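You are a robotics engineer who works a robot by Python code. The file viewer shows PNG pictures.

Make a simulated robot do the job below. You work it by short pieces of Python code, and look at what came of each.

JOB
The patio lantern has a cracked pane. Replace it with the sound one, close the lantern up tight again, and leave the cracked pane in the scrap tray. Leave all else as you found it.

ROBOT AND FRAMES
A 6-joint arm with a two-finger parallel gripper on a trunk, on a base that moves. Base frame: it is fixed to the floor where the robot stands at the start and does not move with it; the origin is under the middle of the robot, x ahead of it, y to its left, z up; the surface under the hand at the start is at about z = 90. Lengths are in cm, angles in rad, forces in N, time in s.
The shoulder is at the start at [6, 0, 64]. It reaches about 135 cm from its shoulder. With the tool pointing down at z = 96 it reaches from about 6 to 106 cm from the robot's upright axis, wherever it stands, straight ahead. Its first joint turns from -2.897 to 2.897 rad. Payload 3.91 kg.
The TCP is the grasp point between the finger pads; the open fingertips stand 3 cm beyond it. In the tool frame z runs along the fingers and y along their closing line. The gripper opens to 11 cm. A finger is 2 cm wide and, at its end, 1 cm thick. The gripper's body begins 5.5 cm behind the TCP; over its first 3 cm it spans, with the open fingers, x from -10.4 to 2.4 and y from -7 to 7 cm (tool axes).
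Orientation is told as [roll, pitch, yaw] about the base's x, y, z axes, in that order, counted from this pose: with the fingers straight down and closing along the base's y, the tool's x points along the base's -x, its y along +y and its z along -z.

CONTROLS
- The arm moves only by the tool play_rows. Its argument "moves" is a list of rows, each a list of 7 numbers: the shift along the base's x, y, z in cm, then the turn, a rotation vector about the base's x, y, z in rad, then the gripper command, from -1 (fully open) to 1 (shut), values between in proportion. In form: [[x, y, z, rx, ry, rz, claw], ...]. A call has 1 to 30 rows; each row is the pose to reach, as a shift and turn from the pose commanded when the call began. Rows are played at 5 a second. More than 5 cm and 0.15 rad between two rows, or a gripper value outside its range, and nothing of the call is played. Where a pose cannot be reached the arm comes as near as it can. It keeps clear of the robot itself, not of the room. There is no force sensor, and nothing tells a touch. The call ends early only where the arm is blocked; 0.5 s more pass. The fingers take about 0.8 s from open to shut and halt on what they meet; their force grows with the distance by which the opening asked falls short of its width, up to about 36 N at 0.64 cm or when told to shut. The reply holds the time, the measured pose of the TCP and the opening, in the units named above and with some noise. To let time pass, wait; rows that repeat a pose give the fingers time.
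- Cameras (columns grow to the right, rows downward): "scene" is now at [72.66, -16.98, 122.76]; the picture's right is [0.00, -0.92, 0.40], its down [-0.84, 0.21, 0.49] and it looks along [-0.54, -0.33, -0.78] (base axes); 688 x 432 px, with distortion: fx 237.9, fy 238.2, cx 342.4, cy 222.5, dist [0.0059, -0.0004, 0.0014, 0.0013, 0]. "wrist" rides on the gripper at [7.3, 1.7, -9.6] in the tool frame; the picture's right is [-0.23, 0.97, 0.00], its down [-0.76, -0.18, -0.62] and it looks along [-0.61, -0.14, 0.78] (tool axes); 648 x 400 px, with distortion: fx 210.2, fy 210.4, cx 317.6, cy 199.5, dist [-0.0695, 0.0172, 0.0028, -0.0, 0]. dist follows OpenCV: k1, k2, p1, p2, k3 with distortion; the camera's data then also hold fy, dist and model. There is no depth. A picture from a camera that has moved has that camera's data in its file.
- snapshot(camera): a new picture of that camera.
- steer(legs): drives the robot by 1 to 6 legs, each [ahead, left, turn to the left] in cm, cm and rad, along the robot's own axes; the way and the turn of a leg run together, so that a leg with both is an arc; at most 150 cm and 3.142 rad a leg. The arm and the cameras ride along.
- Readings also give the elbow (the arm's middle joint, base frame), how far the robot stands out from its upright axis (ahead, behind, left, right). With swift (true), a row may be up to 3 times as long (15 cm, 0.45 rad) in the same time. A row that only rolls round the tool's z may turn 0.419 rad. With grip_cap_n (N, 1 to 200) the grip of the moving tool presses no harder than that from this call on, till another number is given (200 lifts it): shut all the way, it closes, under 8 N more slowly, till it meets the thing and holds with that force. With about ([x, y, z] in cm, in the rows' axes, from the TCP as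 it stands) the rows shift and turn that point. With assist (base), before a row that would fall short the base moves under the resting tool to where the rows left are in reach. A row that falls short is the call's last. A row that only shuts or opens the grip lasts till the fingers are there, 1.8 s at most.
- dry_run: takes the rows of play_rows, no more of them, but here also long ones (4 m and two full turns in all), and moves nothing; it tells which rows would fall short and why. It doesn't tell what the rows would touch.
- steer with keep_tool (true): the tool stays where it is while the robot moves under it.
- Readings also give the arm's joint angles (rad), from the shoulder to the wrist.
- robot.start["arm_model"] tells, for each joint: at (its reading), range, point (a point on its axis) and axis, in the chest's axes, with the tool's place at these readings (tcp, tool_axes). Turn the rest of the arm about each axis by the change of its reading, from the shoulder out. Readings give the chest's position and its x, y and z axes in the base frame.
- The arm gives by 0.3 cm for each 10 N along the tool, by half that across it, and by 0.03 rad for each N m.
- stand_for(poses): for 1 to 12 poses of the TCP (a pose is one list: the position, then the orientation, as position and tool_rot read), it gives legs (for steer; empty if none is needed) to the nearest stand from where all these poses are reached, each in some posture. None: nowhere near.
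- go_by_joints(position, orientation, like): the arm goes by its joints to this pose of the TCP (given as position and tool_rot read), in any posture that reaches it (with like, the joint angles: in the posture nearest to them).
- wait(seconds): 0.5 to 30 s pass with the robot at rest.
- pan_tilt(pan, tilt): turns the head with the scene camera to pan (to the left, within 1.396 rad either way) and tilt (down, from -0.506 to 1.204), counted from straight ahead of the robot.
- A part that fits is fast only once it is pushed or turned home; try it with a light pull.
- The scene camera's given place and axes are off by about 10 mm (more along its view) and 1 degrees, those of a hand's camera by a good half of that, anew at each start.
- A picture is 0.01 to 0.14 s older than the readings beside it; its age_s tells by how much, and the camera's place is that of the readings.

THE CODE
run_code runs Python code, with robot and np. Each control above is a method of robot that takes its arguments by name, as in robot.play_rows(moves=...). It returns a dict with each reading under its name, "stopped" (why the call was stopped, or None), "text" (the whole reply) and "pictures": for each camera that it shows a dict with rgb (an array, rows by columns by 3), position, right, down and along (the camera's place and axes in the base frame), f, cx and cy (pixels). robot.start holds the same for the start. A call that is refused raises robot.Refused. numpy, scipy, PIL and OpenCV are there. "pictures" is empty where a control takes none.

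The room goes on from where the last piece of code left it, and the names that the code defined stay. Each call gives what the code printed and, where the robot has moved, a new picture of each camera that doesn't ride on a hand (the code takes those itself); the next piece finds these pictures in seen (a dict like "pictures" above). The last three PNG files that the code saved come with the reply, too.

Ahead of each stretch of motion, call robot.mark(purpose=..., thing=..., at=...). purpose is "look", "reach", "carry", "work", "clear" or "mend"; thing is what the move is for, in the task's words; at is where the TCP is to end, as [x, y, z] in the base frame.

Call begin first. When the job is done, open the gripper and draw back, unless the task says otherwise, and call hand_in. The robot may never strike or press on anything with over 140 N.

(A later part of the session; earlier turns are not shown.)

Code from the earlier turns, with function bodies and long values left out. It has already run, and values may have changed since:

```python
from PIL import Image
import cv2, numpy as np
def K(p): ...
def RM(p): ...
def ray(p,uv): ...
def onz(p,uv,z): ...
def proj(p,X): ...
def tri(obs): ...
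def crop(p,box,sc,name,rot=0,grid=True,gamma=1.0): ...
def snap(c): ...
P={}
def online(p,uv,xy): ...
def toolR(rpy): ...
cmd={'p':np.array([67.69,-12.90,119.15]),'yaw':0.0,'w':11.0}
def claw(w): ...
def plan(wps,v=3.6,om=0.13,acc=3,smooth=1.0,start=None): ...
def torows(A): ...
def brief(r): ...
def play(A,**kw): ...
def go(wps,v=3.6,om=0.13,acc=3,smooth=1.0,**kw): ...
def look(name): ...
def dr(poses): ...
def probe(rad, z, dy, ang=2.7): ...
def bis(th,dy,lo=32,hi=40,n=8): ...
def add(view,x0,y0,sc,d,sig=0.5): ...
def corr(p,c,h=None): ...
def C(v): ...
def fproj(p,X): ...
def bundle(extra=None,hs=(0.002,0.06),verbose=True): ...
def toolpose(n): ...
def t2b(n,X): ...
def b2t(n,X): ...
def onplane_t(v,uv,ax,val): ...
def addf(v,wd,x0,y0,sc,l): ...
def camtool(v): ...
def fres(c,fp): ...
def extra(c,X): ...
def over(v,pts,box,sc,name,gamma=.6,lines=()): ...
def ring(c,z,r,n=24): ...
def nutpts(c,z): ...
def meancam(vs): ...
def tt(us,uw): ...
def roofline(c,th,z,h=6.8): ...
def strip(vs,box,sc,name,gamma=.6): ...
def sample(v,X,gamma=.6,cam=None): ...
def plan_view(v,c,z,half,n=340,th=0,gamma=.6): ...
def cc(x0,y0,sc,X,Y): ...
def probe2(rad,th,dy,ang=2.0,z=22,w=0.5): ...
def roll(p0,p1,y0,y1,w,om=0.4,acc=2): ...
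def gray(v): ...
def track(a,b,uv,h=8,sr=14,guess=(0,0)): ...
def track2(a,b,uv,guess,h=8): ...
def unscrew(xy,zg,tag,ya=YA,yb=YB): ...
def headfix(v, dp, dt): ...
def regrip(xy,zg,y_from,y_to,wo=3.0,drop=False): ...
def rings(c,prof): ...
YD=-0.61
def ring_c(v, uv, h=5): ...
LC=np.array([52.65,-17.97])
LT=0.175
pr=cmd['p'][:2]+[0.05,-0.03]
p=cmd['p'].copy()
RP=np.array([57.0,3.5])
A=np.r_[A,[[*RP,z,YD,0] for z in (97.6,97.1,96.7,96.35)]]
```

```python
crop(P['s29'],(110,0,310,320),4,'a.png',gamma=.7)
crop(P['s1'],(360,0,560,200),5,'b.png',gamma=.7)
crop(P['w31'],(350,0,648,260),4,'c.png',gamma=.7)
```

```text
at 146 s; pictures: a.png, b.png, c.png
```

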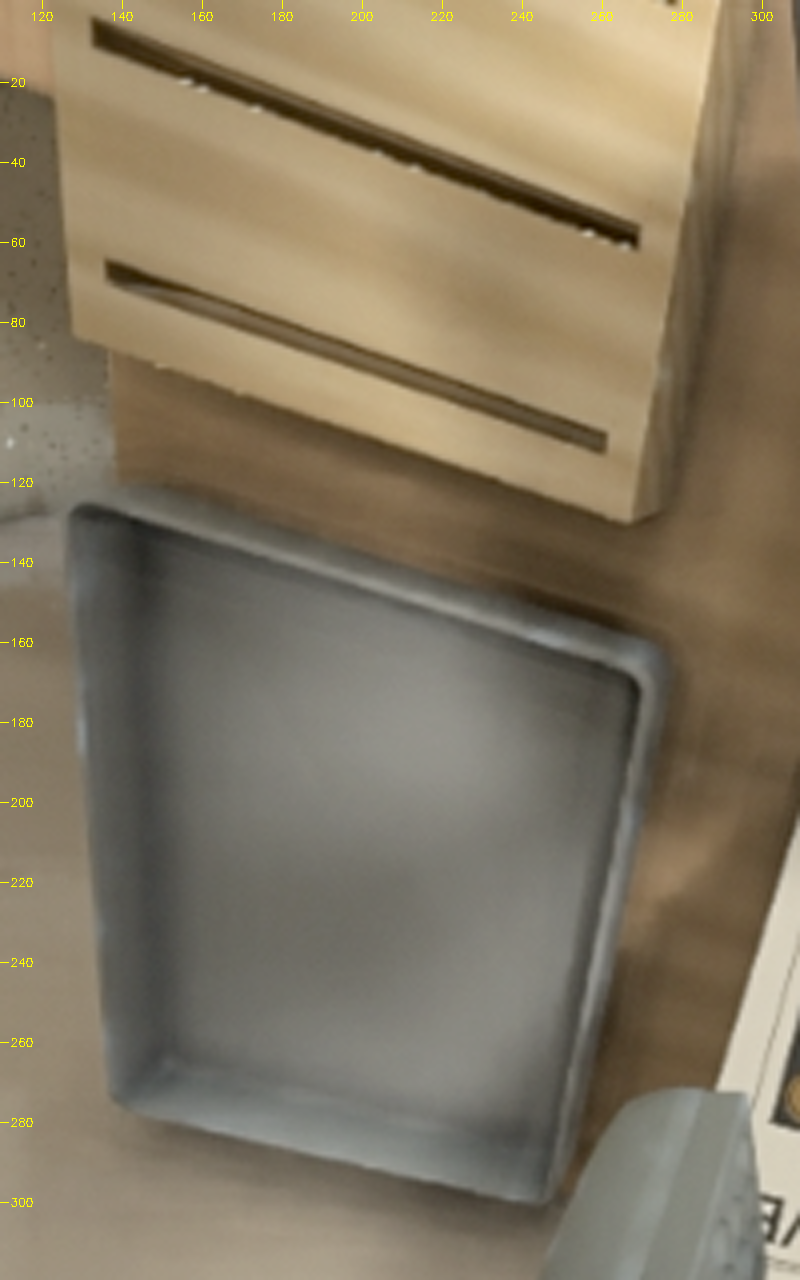

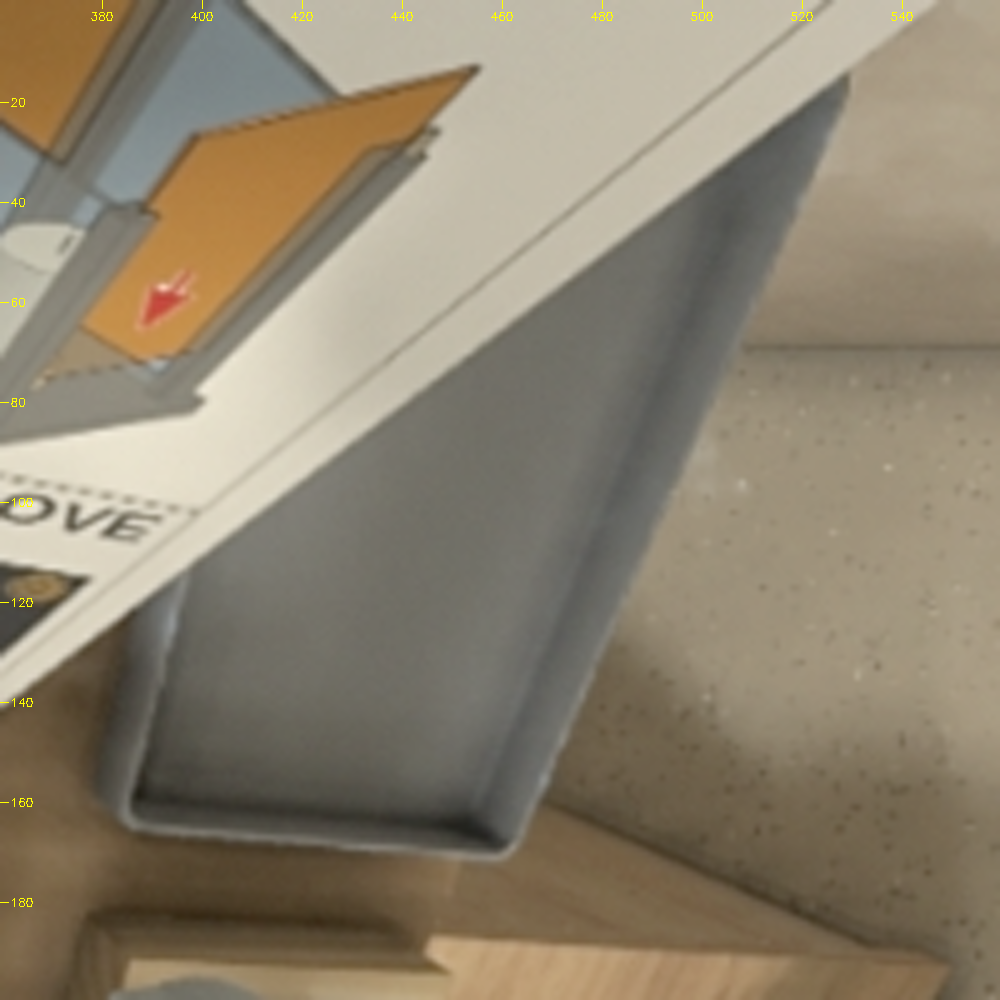

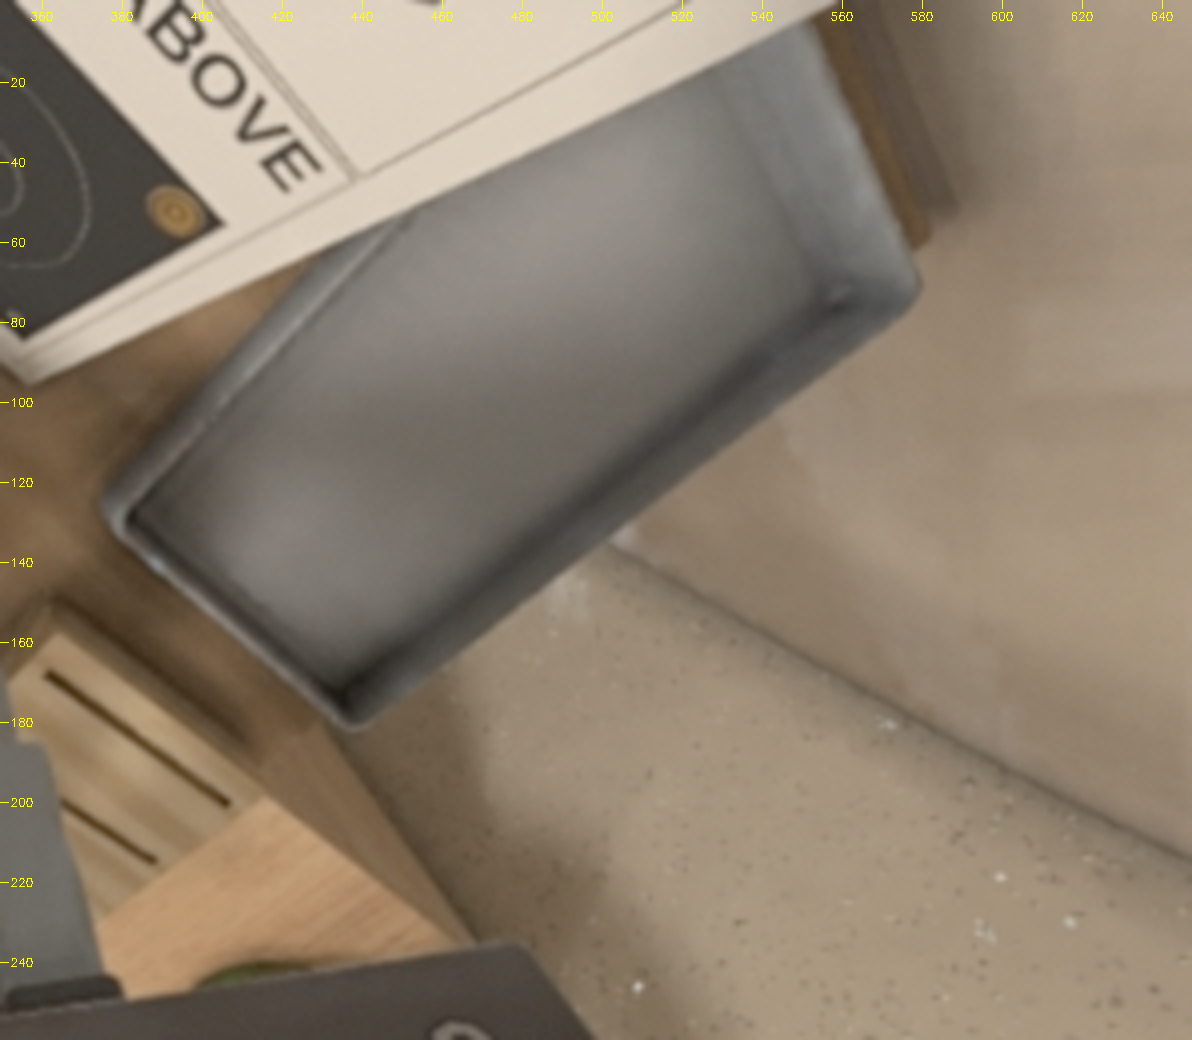

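```python
T=lambda *o: tri([(C(v),uv) for v,uv in o])
s29=lambda X,Y:('s29',cc(110,0,4,X,Y));s1_=lambda X,Y:('s1',cc(360,0,5,X,Y));w31=lambda X,Y:('w31',cc(350,0,4,X,Y))
print('NR',T(s29(70,503),s1_(512,860),w31(352,732),('w0',(127.5,91))))
print('NL',T(s29(648,676),s1_(124,826),w31(117,520)))
print('FR',T(s29(110,1108),w31(924,290),('w0',(177,186))))
print('FRfloor',T(s29(168,1062),w31(838,298)))
print('FL',T(s29(552,1205),('s30',(246,330)),('s31',(140,260))))
for z in (92.5,93,93.5): print(z,onz(C('s29'),cc(110,0,4,552,1205),z))
print('slot5 l',T(s29(607,443),w31(46,674)),'slot5 r',T(s29(106,270),w31(230,803)))
print('board back corner',onz(C('w31'),cc(350,0,4,931,240),90))
print('wall/floor line',[onz(C('w31'),cc(350,0,4,*u),0) for u in[(610,545),(1190,860)]],[onz(C('s1'),cc(360,0,5,*u),0) for u in[(745,347),(1000,347)]])
print('wall corner',T(('s1',(509,69)),('s1',(688,69)))if 0 else '')
print('pane top L',T(('s2',cc(205,0,5,1022,1020)),('s38',(554,250)),('s39',(626,298)),('s40',(585,270))))
print('pane top R',T(('s2',cc(205,0,5,1329,1027)),('w2',(95,77)),('s3',(587,266))))
print('pane base R',T(('s38',(569,160)),('s39',(614,170)),('s2',cc(205,0,5,1098,876)),('w34',(515,136))))
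print('shade',T(('s0',(686,319)),('s2',(688,298))), )
print('gourd stem',T(('s0',(446,249)),('s2',(491,176)),('w2',(62,68)),('w4',(456,222))))
print('counter corner',T(('s0',(504,185)),('s2',(565,120)),('w4',(527,210))))
crop(P['s3'],(480,150,688,432),4,'a.png');crop(P['w4'],(400,150,648,400),4,'b.png');crop(P['w0'],(0,0,648,400),2,'c.png')
```

```text
NR (array([ 58.226, -43.313,  93.079]), [0.06, 0.21, 0.15, 0.11])
NL (array([ 60.682, -30.05 ,  92.645]), [0.05, 0.1, 0.15])
FR (array([ 77.415, -47.496,  92.396]), [0.14, 0.3, 0.28])
FRfloor (array([ 77.004, -46.96 ,  90.564]), [0.02, 0.02])
FL (array([ 80.786, -33.739,  91.734]), [0.06, 0.11, 0.08])
92.5 [ 79.861 -33.422  92.5  ]
93 [ 79.319 -33.222  93.   ]
93.5 [ 78.776 -33.022  93.5  ]
slot5 l (array([ 55.209, -30.606,  93.807]), [0.09, 0.09]) slot5 r (array([ 53.394, -40.897,  93.524]), [0.08, 0.08])
board back corner [ 79.288 -48.288  90.   ]
wall/floor line [array([  74.362, -138.963,    0.   ]), array([  85.777, -306.486,    0.   ])] [array([  70.528, -143.713,    0.   ]), array([  70.201, -180.023,   -0.   ])]
wall corner 
pane top L (array([ 39.717, -28.247, 105.836]), [0.07, 0.03, 0.04, 0.04])
pane top R (array([ 37.998, -38.264, 105.838]), [0.05, 0.03, 0.08])
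pane base R (array([ 38.202, -37.857,  94.322]), [0.1, 0.15, 0.08, 0.09])
shade (array([ 22.755, -89.173, 119.878]), [7.56, 7.56])
gourd stem (array([ 33.068, -59.864,  88.819]), [0.18, 0.08, 0.1, 0.29])
counter corner (array([ 41.786, -89.55 ,  79.149]), [0.04, 0.25, 0.26])
at 146 s; pictures: a.png, b.png, c.png
```

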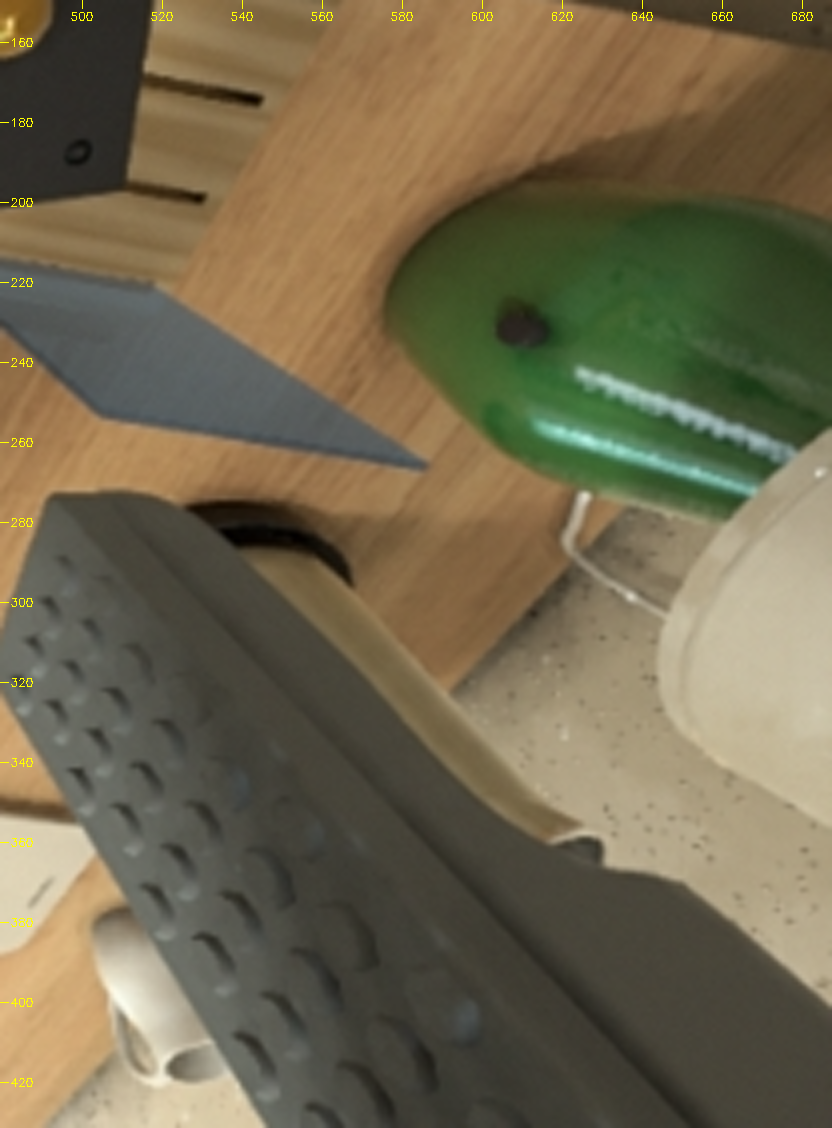

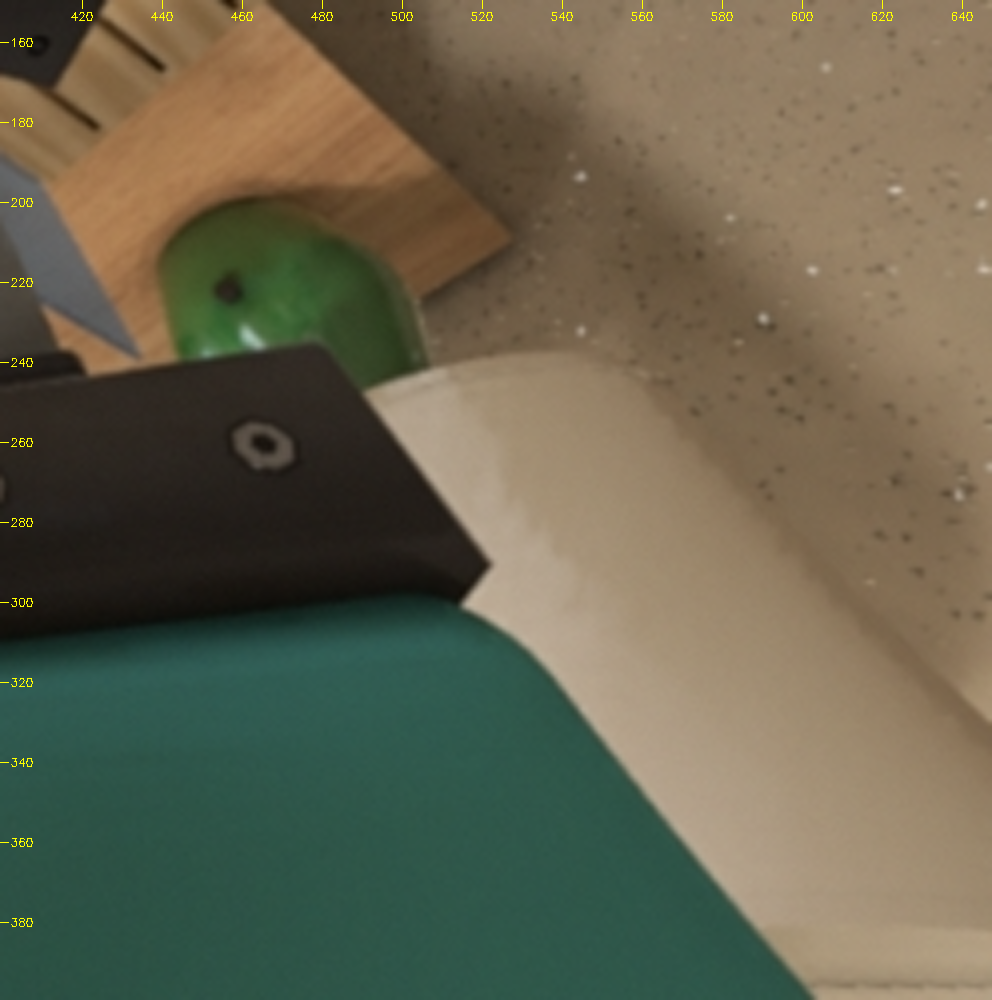

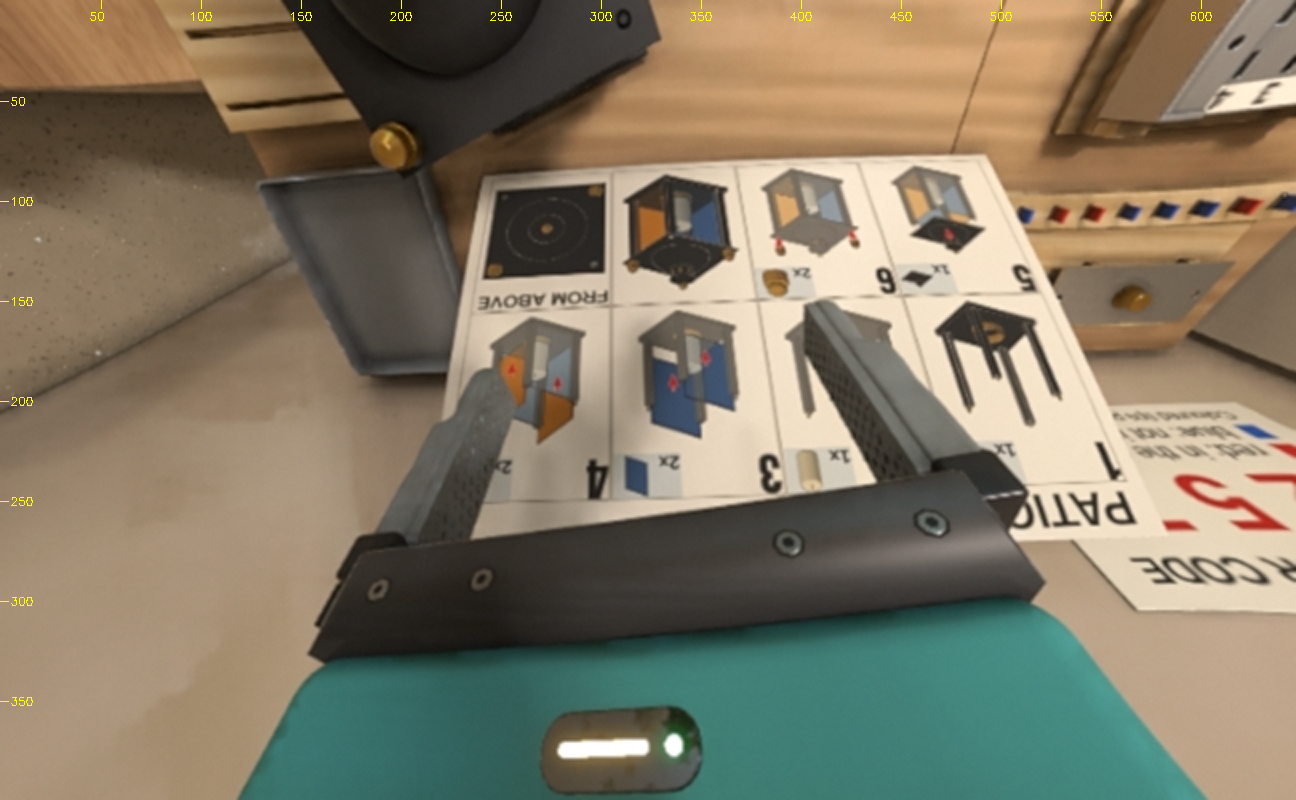

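```python
robot.mark(purpose='clear',thing='lantern roof',at=[*RP,103])
r=play([[*RP,96.65,YD,0],[*RP,96.7,YD,6.0],[*RP,98,YD,6.2],[*RP,100.5,YD,6.2],[*RP,102.5,YD,6.2]])
look('42')
PC=np.array([47.15,-18.95]);YP=LT-np.pi/2
robot.mark(purpose='reach',thing='cracked pane',at=[*PC,106.6])
r=go([(55,1,110,-0.75,5),(50,-9,114.5,-1.15,3.5),(*PC,113,YP,3.0)])
look('43');print(toolpose('43')[0])
crop(P['s43'],(0,0,688,432),2,'a.png',gamma=.7);crop(P['w43'],(220,0,560,280),4,'b.png',gamma=.6)
```

```text
{'stopped': None, 'time': 147.9, 'position': [56.83, 3.71, 102.52], 'tool_rot': [-0.005, -0.002, -0.608], 'gripper_width': 6.21, 'joint angles': [-0.072, -0.15, 0.0, 1.805, -0.003, 1.484, 0.681], "joints allow a turn about the tool's z of": [2.269, -3.665], 'head pan, tilt': [0.0, 0.468]}
{'stopped': None, 'time': 151.1, 'position': [46.98, -19.07, 113.11], 'tool_rot': [0.001, 0.0, -1.396], 'gripper_width': 3.04, 'joint angles': [0.436, -0.227, 0.0, 1.682, 0.002, 1.682, 0.96], "joints allow a turn about the tool's z of": [1.92, -3.84], 'head pan, tilt': [0.0, 0.468]}
[ 47.001 -19.084 113.022]
at 151 s; pictures: scene, a.png, b.png
```

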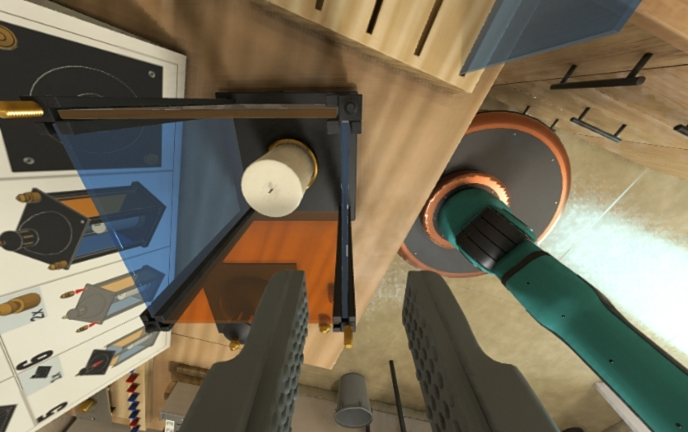

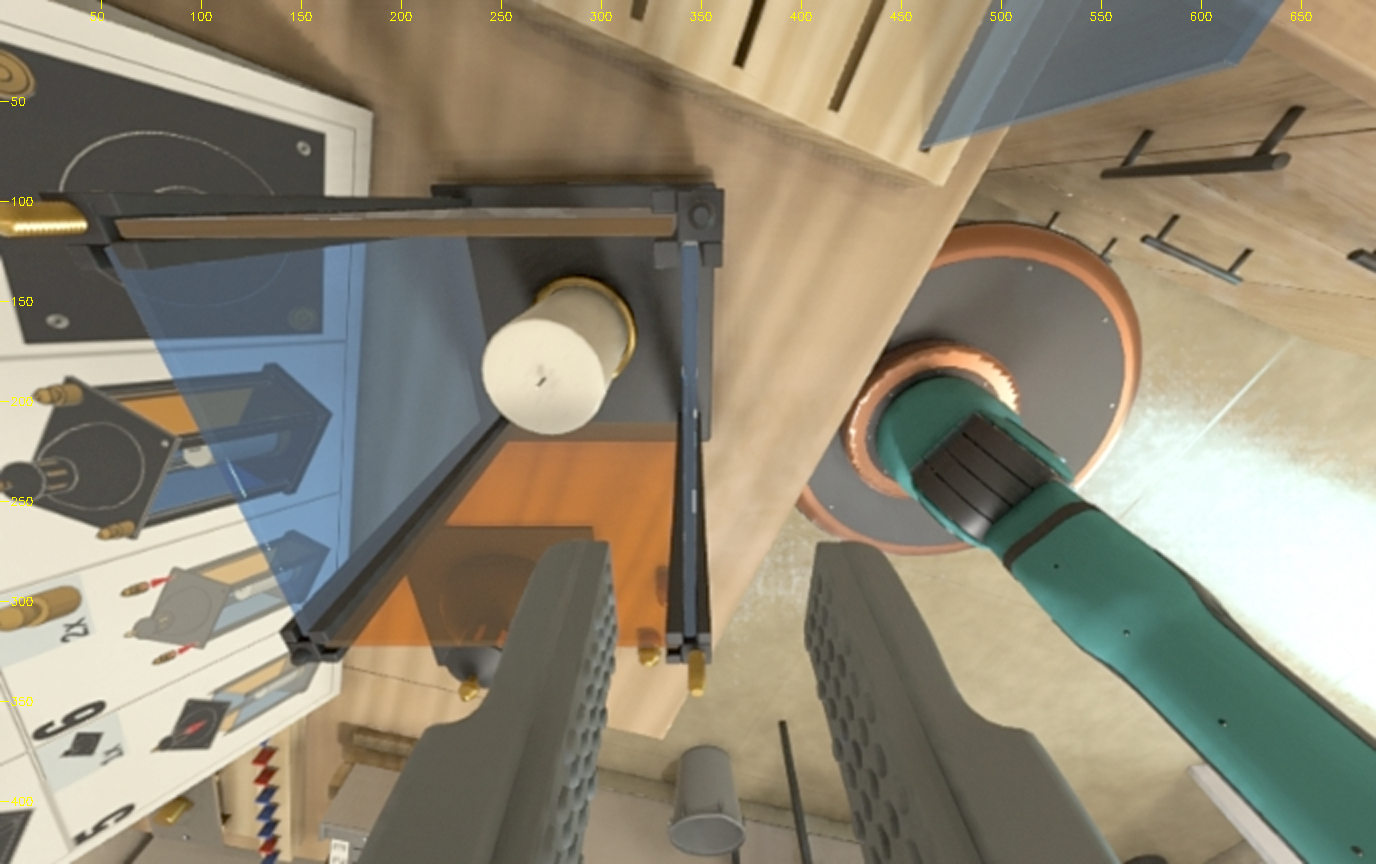

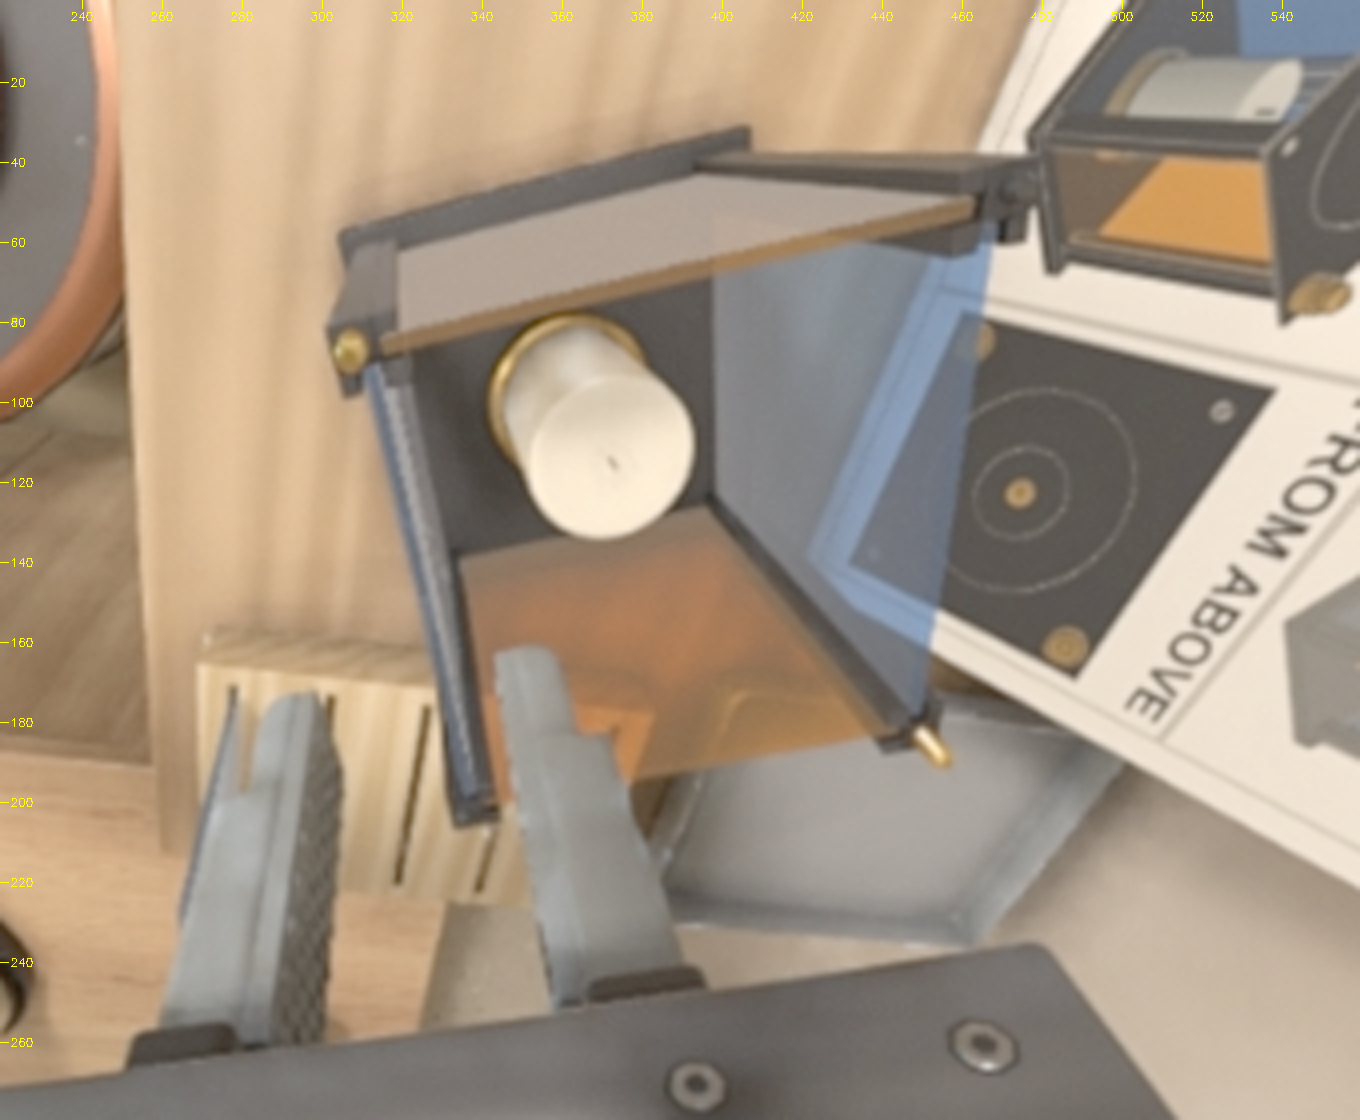

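```python
crop(P['s43'],(315,82,375,142),12,'a.png',gamma=.5)
crop(P['s43'],(320,300,375,355),12,'b.png',gamma=.5)
def planL(v,box,z,res=60,gamma=.5,cam=None,name=None,step=0.5):
    # lantern frame: a = depth (up in the picture), b = left (left in the picture)
    a0,a1,b0,b1=box;A,B=np.meshgrid(np.arange(a1,a0,-1/res),np.arange(b1,b0,-1/res),indexing='ij');cs,sn=np.cos(LT),np.sin(LT)
    im=np.ascontiguousarray(sample(v,np.dstack([LC[0]+cs*A-sn*B,LC[1]+sn*A+cs*B,np.full_like(A,z)]),gamma,cam))
    for a in np.arange(np.ceil(a0/step)*step,a1,step):
        y=int(round((a1-a)*res));cv2.line(im,(0,y),(10,y),(255,255,0),1);cv2.putText(im,'%.1f'%a,(12,y+4),0,.35,(255,255,0),1)
    for b in np.arange(np.ceil(b0),b1,1):
        x=int(round((b1-b)*res));cv2.line(im,(x,0),(x,10),(255,255,0),1);cv2.putText(im,'%d'%b,(x-5,22),0,.35,(255,255,0),1)
    return im
Image.fromarray(np.vstack([planL(v,(-6.8,-4.2,-7,7),106.8,100) for v in('s43','w43')])).save('c.png')
```

```text
at 151 s; pictures: a.png, b.png, c.png
```

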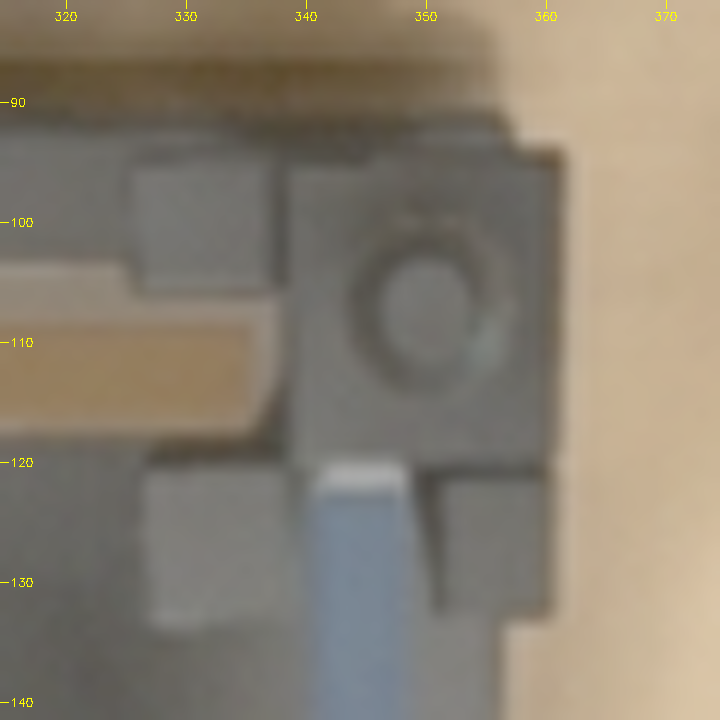

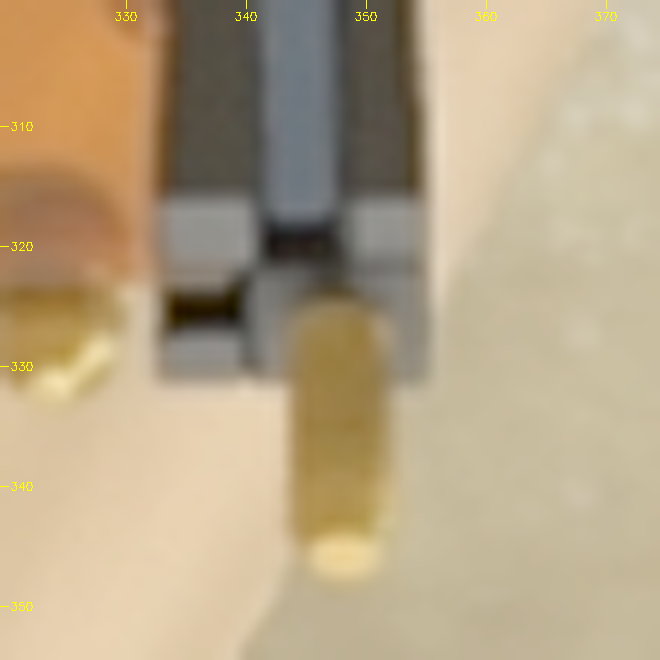

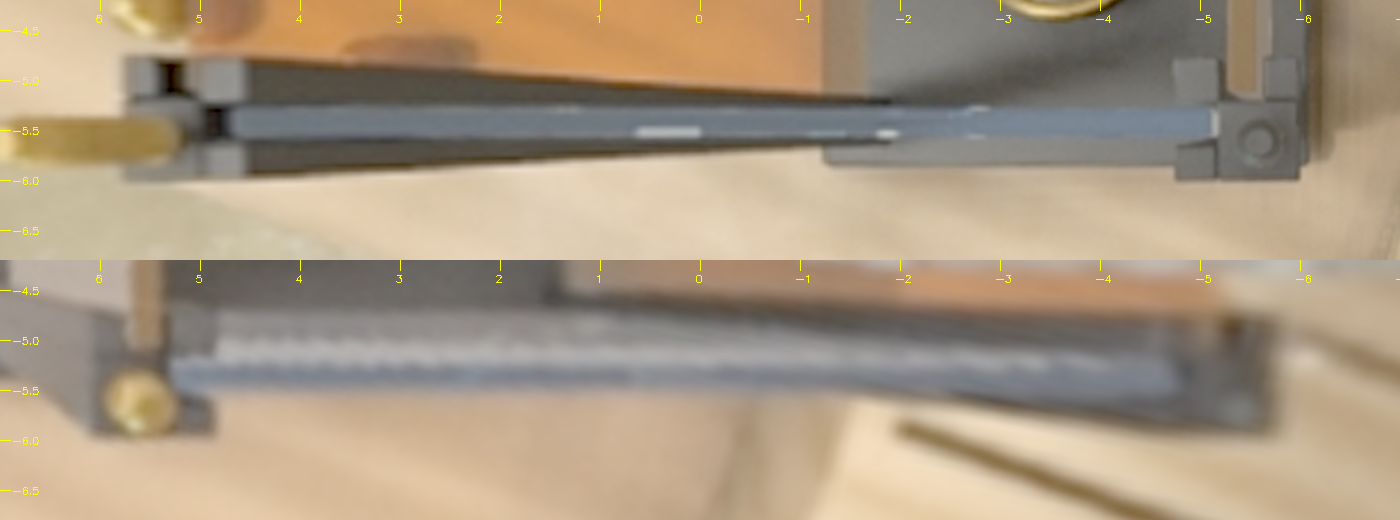

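```python
nL=np.array([np.cos(LT),np.sin(LT)]);tL=np.array([-np.sin(LT),np.cos(LT)])
PC=LC-5.42*nL;print(PC)
pp=PC+[0.15,0.03]
r=go([(*pp,110,YP,2.4),(*pp,106.6,YP,2.0)],v=1.8,acc=2)
look('44');print(toolpose('44')[0])
crop(P['s44'],(270,0,440,432),3,'a.png',gamma=.6);crop(P['w44'],(270,60,390,270),5,'b.png',gamma=.6)
```

```text
[ 47.313 -18.914]
{'stopped': None, 'time': 152.6, 'position': [47.41, -18.92, 106.73], 'tool_rot': [0.0, 0.004, -1.397], 'gripper_width': 2.03, 'joint angles': [0.429, -0.236, 0.0, 1.806, 0.0, 1.573, 0.967], "joints allow a turn about the tool's z of": [1.92, -3.84], 'head pan, tilt': [0.0, 0.468]}
[ 47.451 -18.832 106.653]
at 153 s; pictures: scene, a.png, b.png
```

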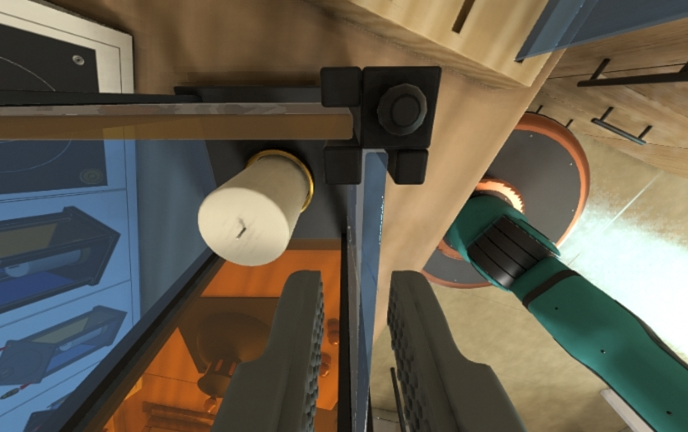

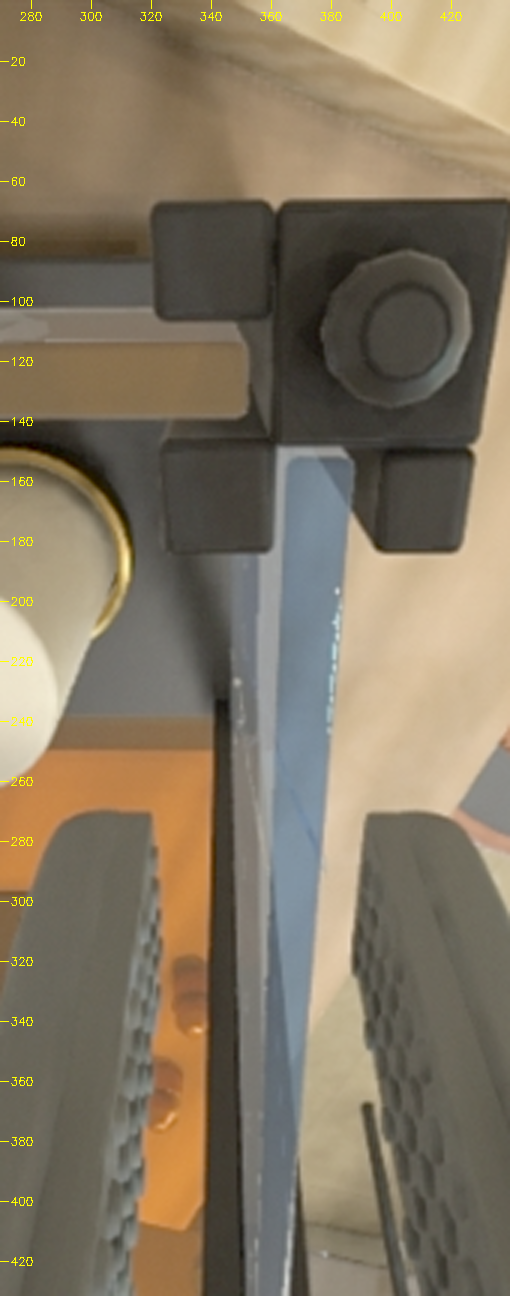

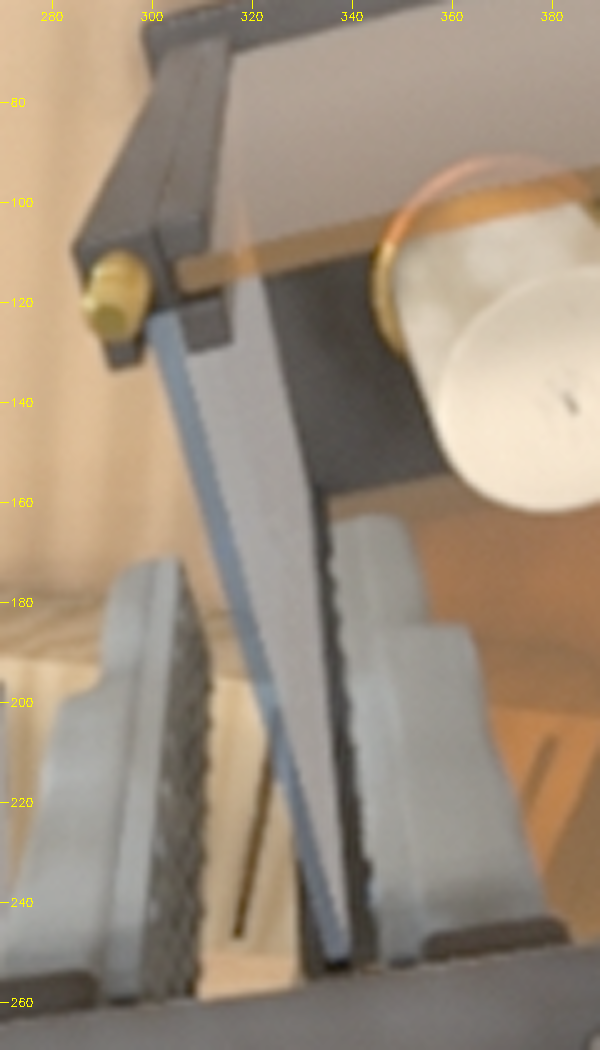

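```python
robot.mark(purpose='work',thing='draw the cracked pane out of the lantern',at=[*PC,124])
p=cmd['p'].copy()
r=play([[*p,YP,0],[*p,YP,0]],grip_cap_n=20);look('45')
r=play([[*(p+[0,0,z]),YP,0] for z in (.4,1.2,2.4,3.8,5,5.6)]);look('46');print(toolpose('45')[0],toolpose('46')[0])
strip(['s45','s46'],(270,0,450,432),3,'a.png');crop(P['w46'],(220,0,560,280),4,'b.png',gamma=.6)
```

```text
{'stopped': None, 'time': 154.3, 'position': [47.4, -18.91, 106.72], 'tool_rot': [-0.006, 0.005, -1.396], 'gripper_width': 0.25, 'joint angles': [0.429, -0.236, 0.0, 1.806, 0.0, 1.574, 0.967], "joints allow a turn about the tool's z of": [1.92, -3.84], 'head pan, tilt': [0.0, 0.468]}
{'stopped': None, 'time': 156.1, 'position': [47.46, -18.84, 112.29], 'tool_rot': [-0.006, 0.003, -1.396], 'gripper_width': 0.25, 'joint angles': [0.428, -0.223, 0.0, 1.693, -0.002, 1.676, 0.969], "joints allow a turn about the tool's z of": [1.92, -3.84], 'head pan, tilt': [0.0, 0.468]}
[ 47.305 -18.886 106.628] [ 47.349 -18.873 112.224]
at 156 s; pictures: scene, a.png, b.png
```

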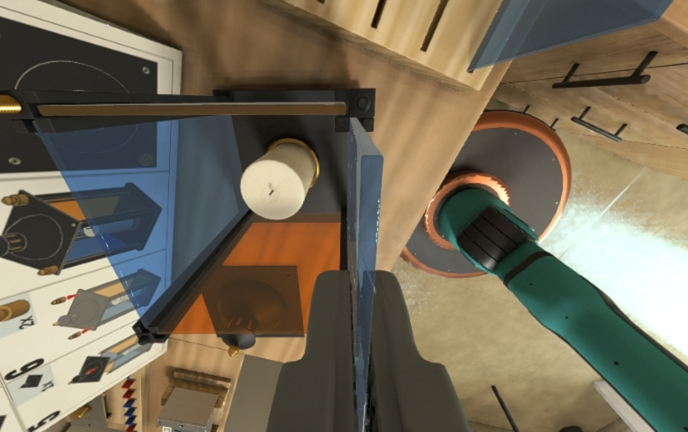

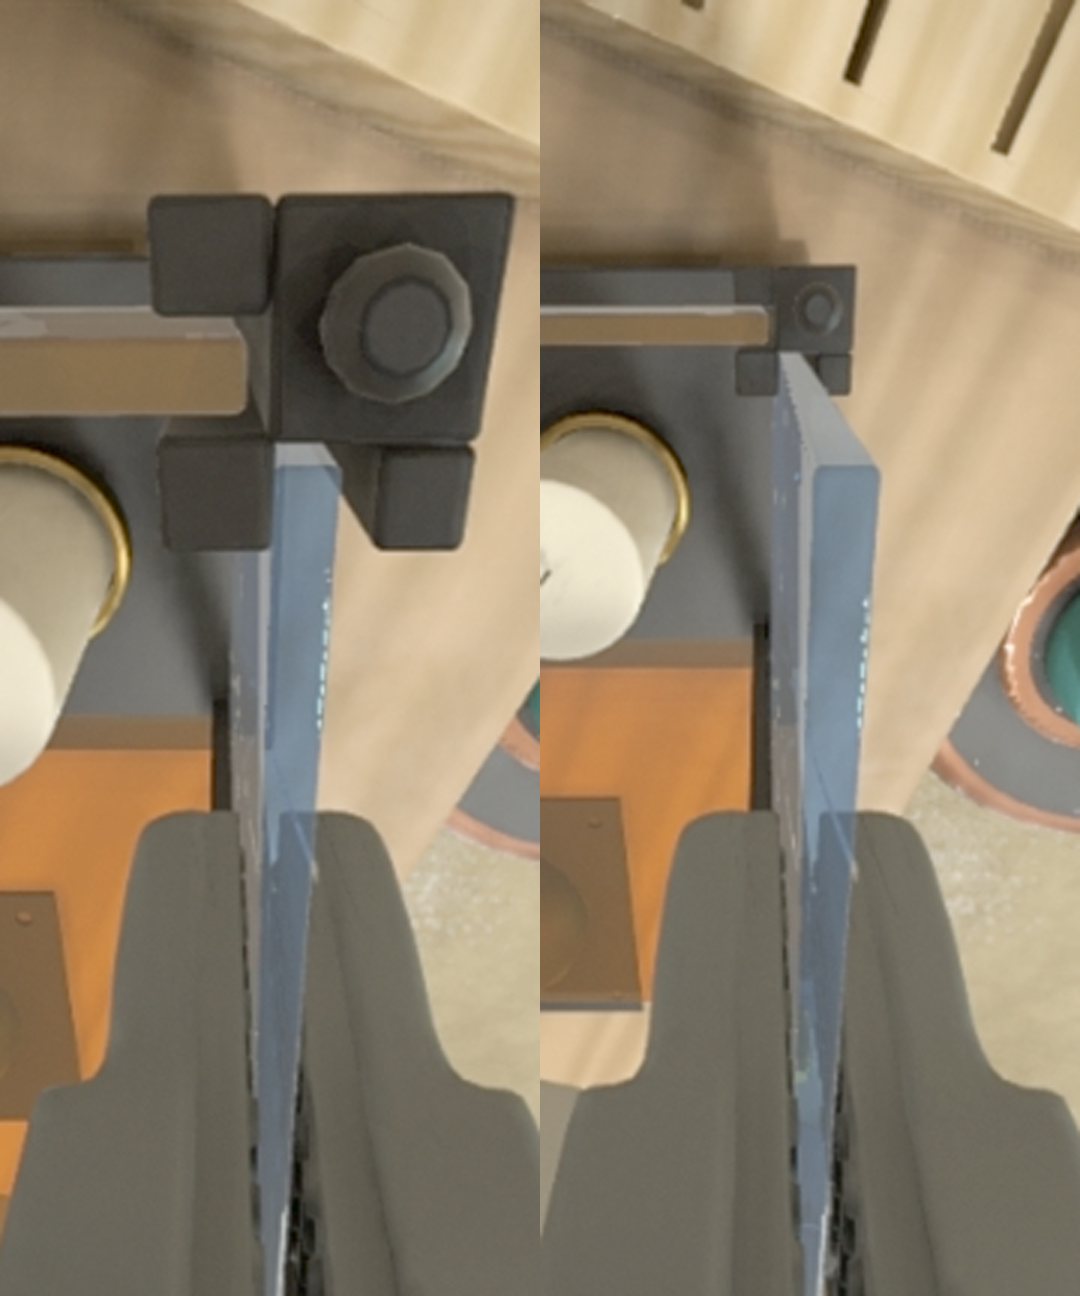

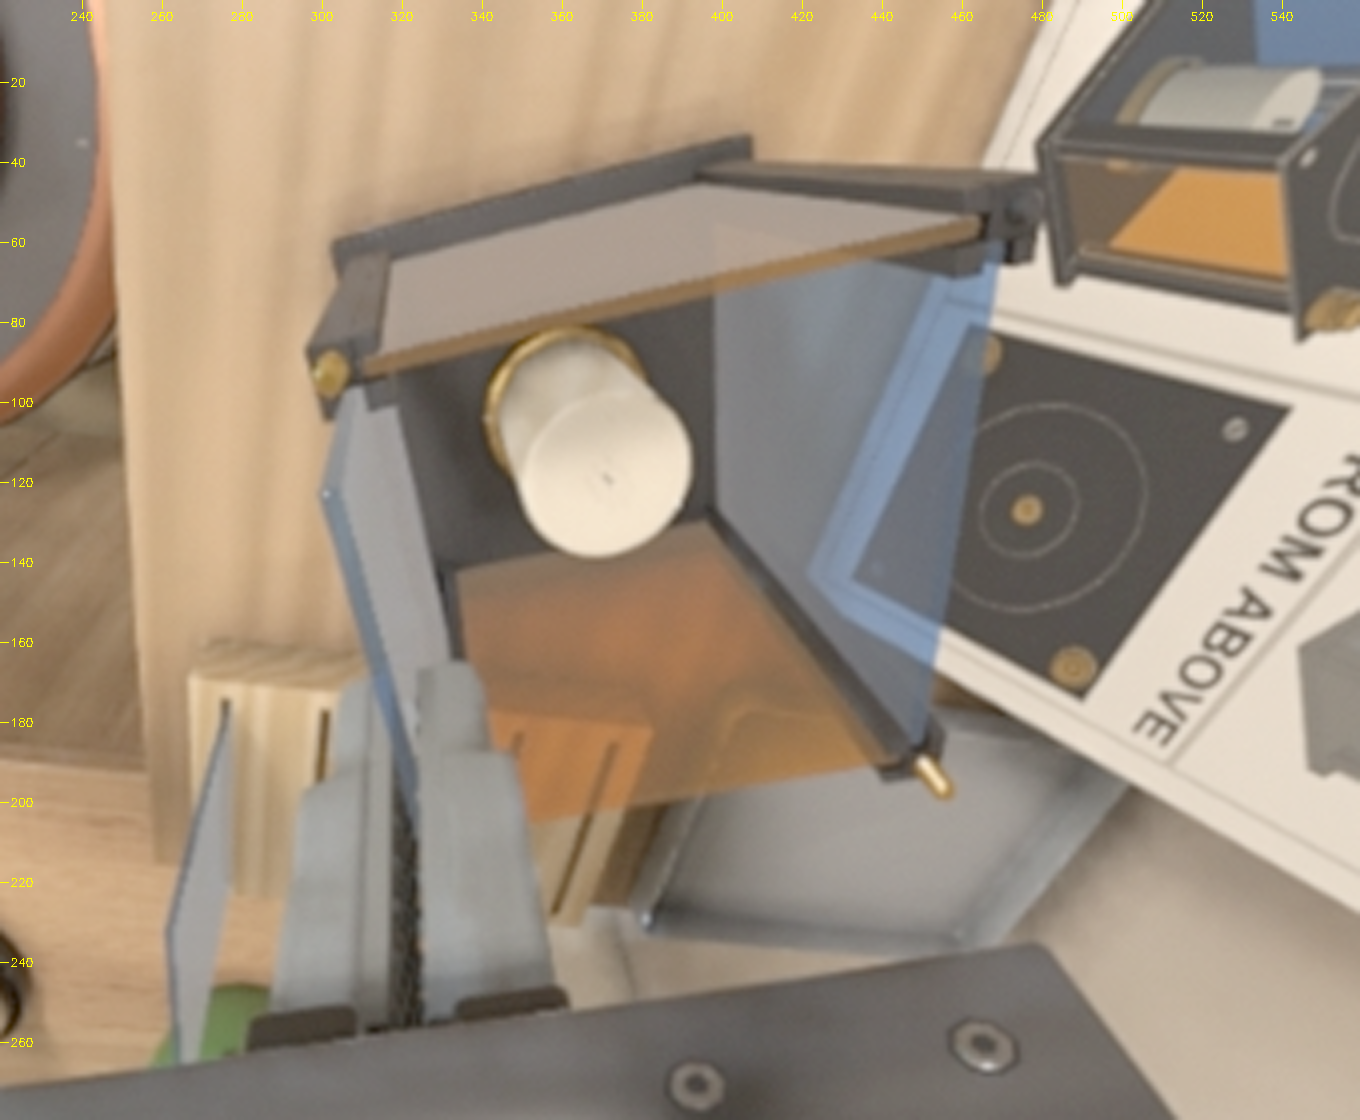

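```python
r=go([(*p[:2],121.6,YP,0)],v=2.2,acc=2);look('47');print(toolpose('47')[0])
crop(P['s47'],(310,80,400,300),6,'a.png',gamma=.5);crop(P['w47'],(285,50,365,200),8,'b.png',gamma=.5)
crop(P['w47'],(200,0,560,280),3,'c.png',gamma=.7)
```

```text
{'stopped': None, 'time': 157.8, 'position': [47.31, -18.92, 121.69], 'tool_rot': [-0.006, 0.005, -1.396], 'gripper_width': 0.25, 'joint angles': [0.429, -0.182, 0.0, 1.48, 0.0, 1.847, 0.967], "joints allow a turn about the tool's z of": [1.745, -3.665], 'head pan, tilt': [0.0, 0.468]}
[ 47.253 -18.884 121.607]
at 158 s; pictures: scene, a.png, b.png, c.png
```

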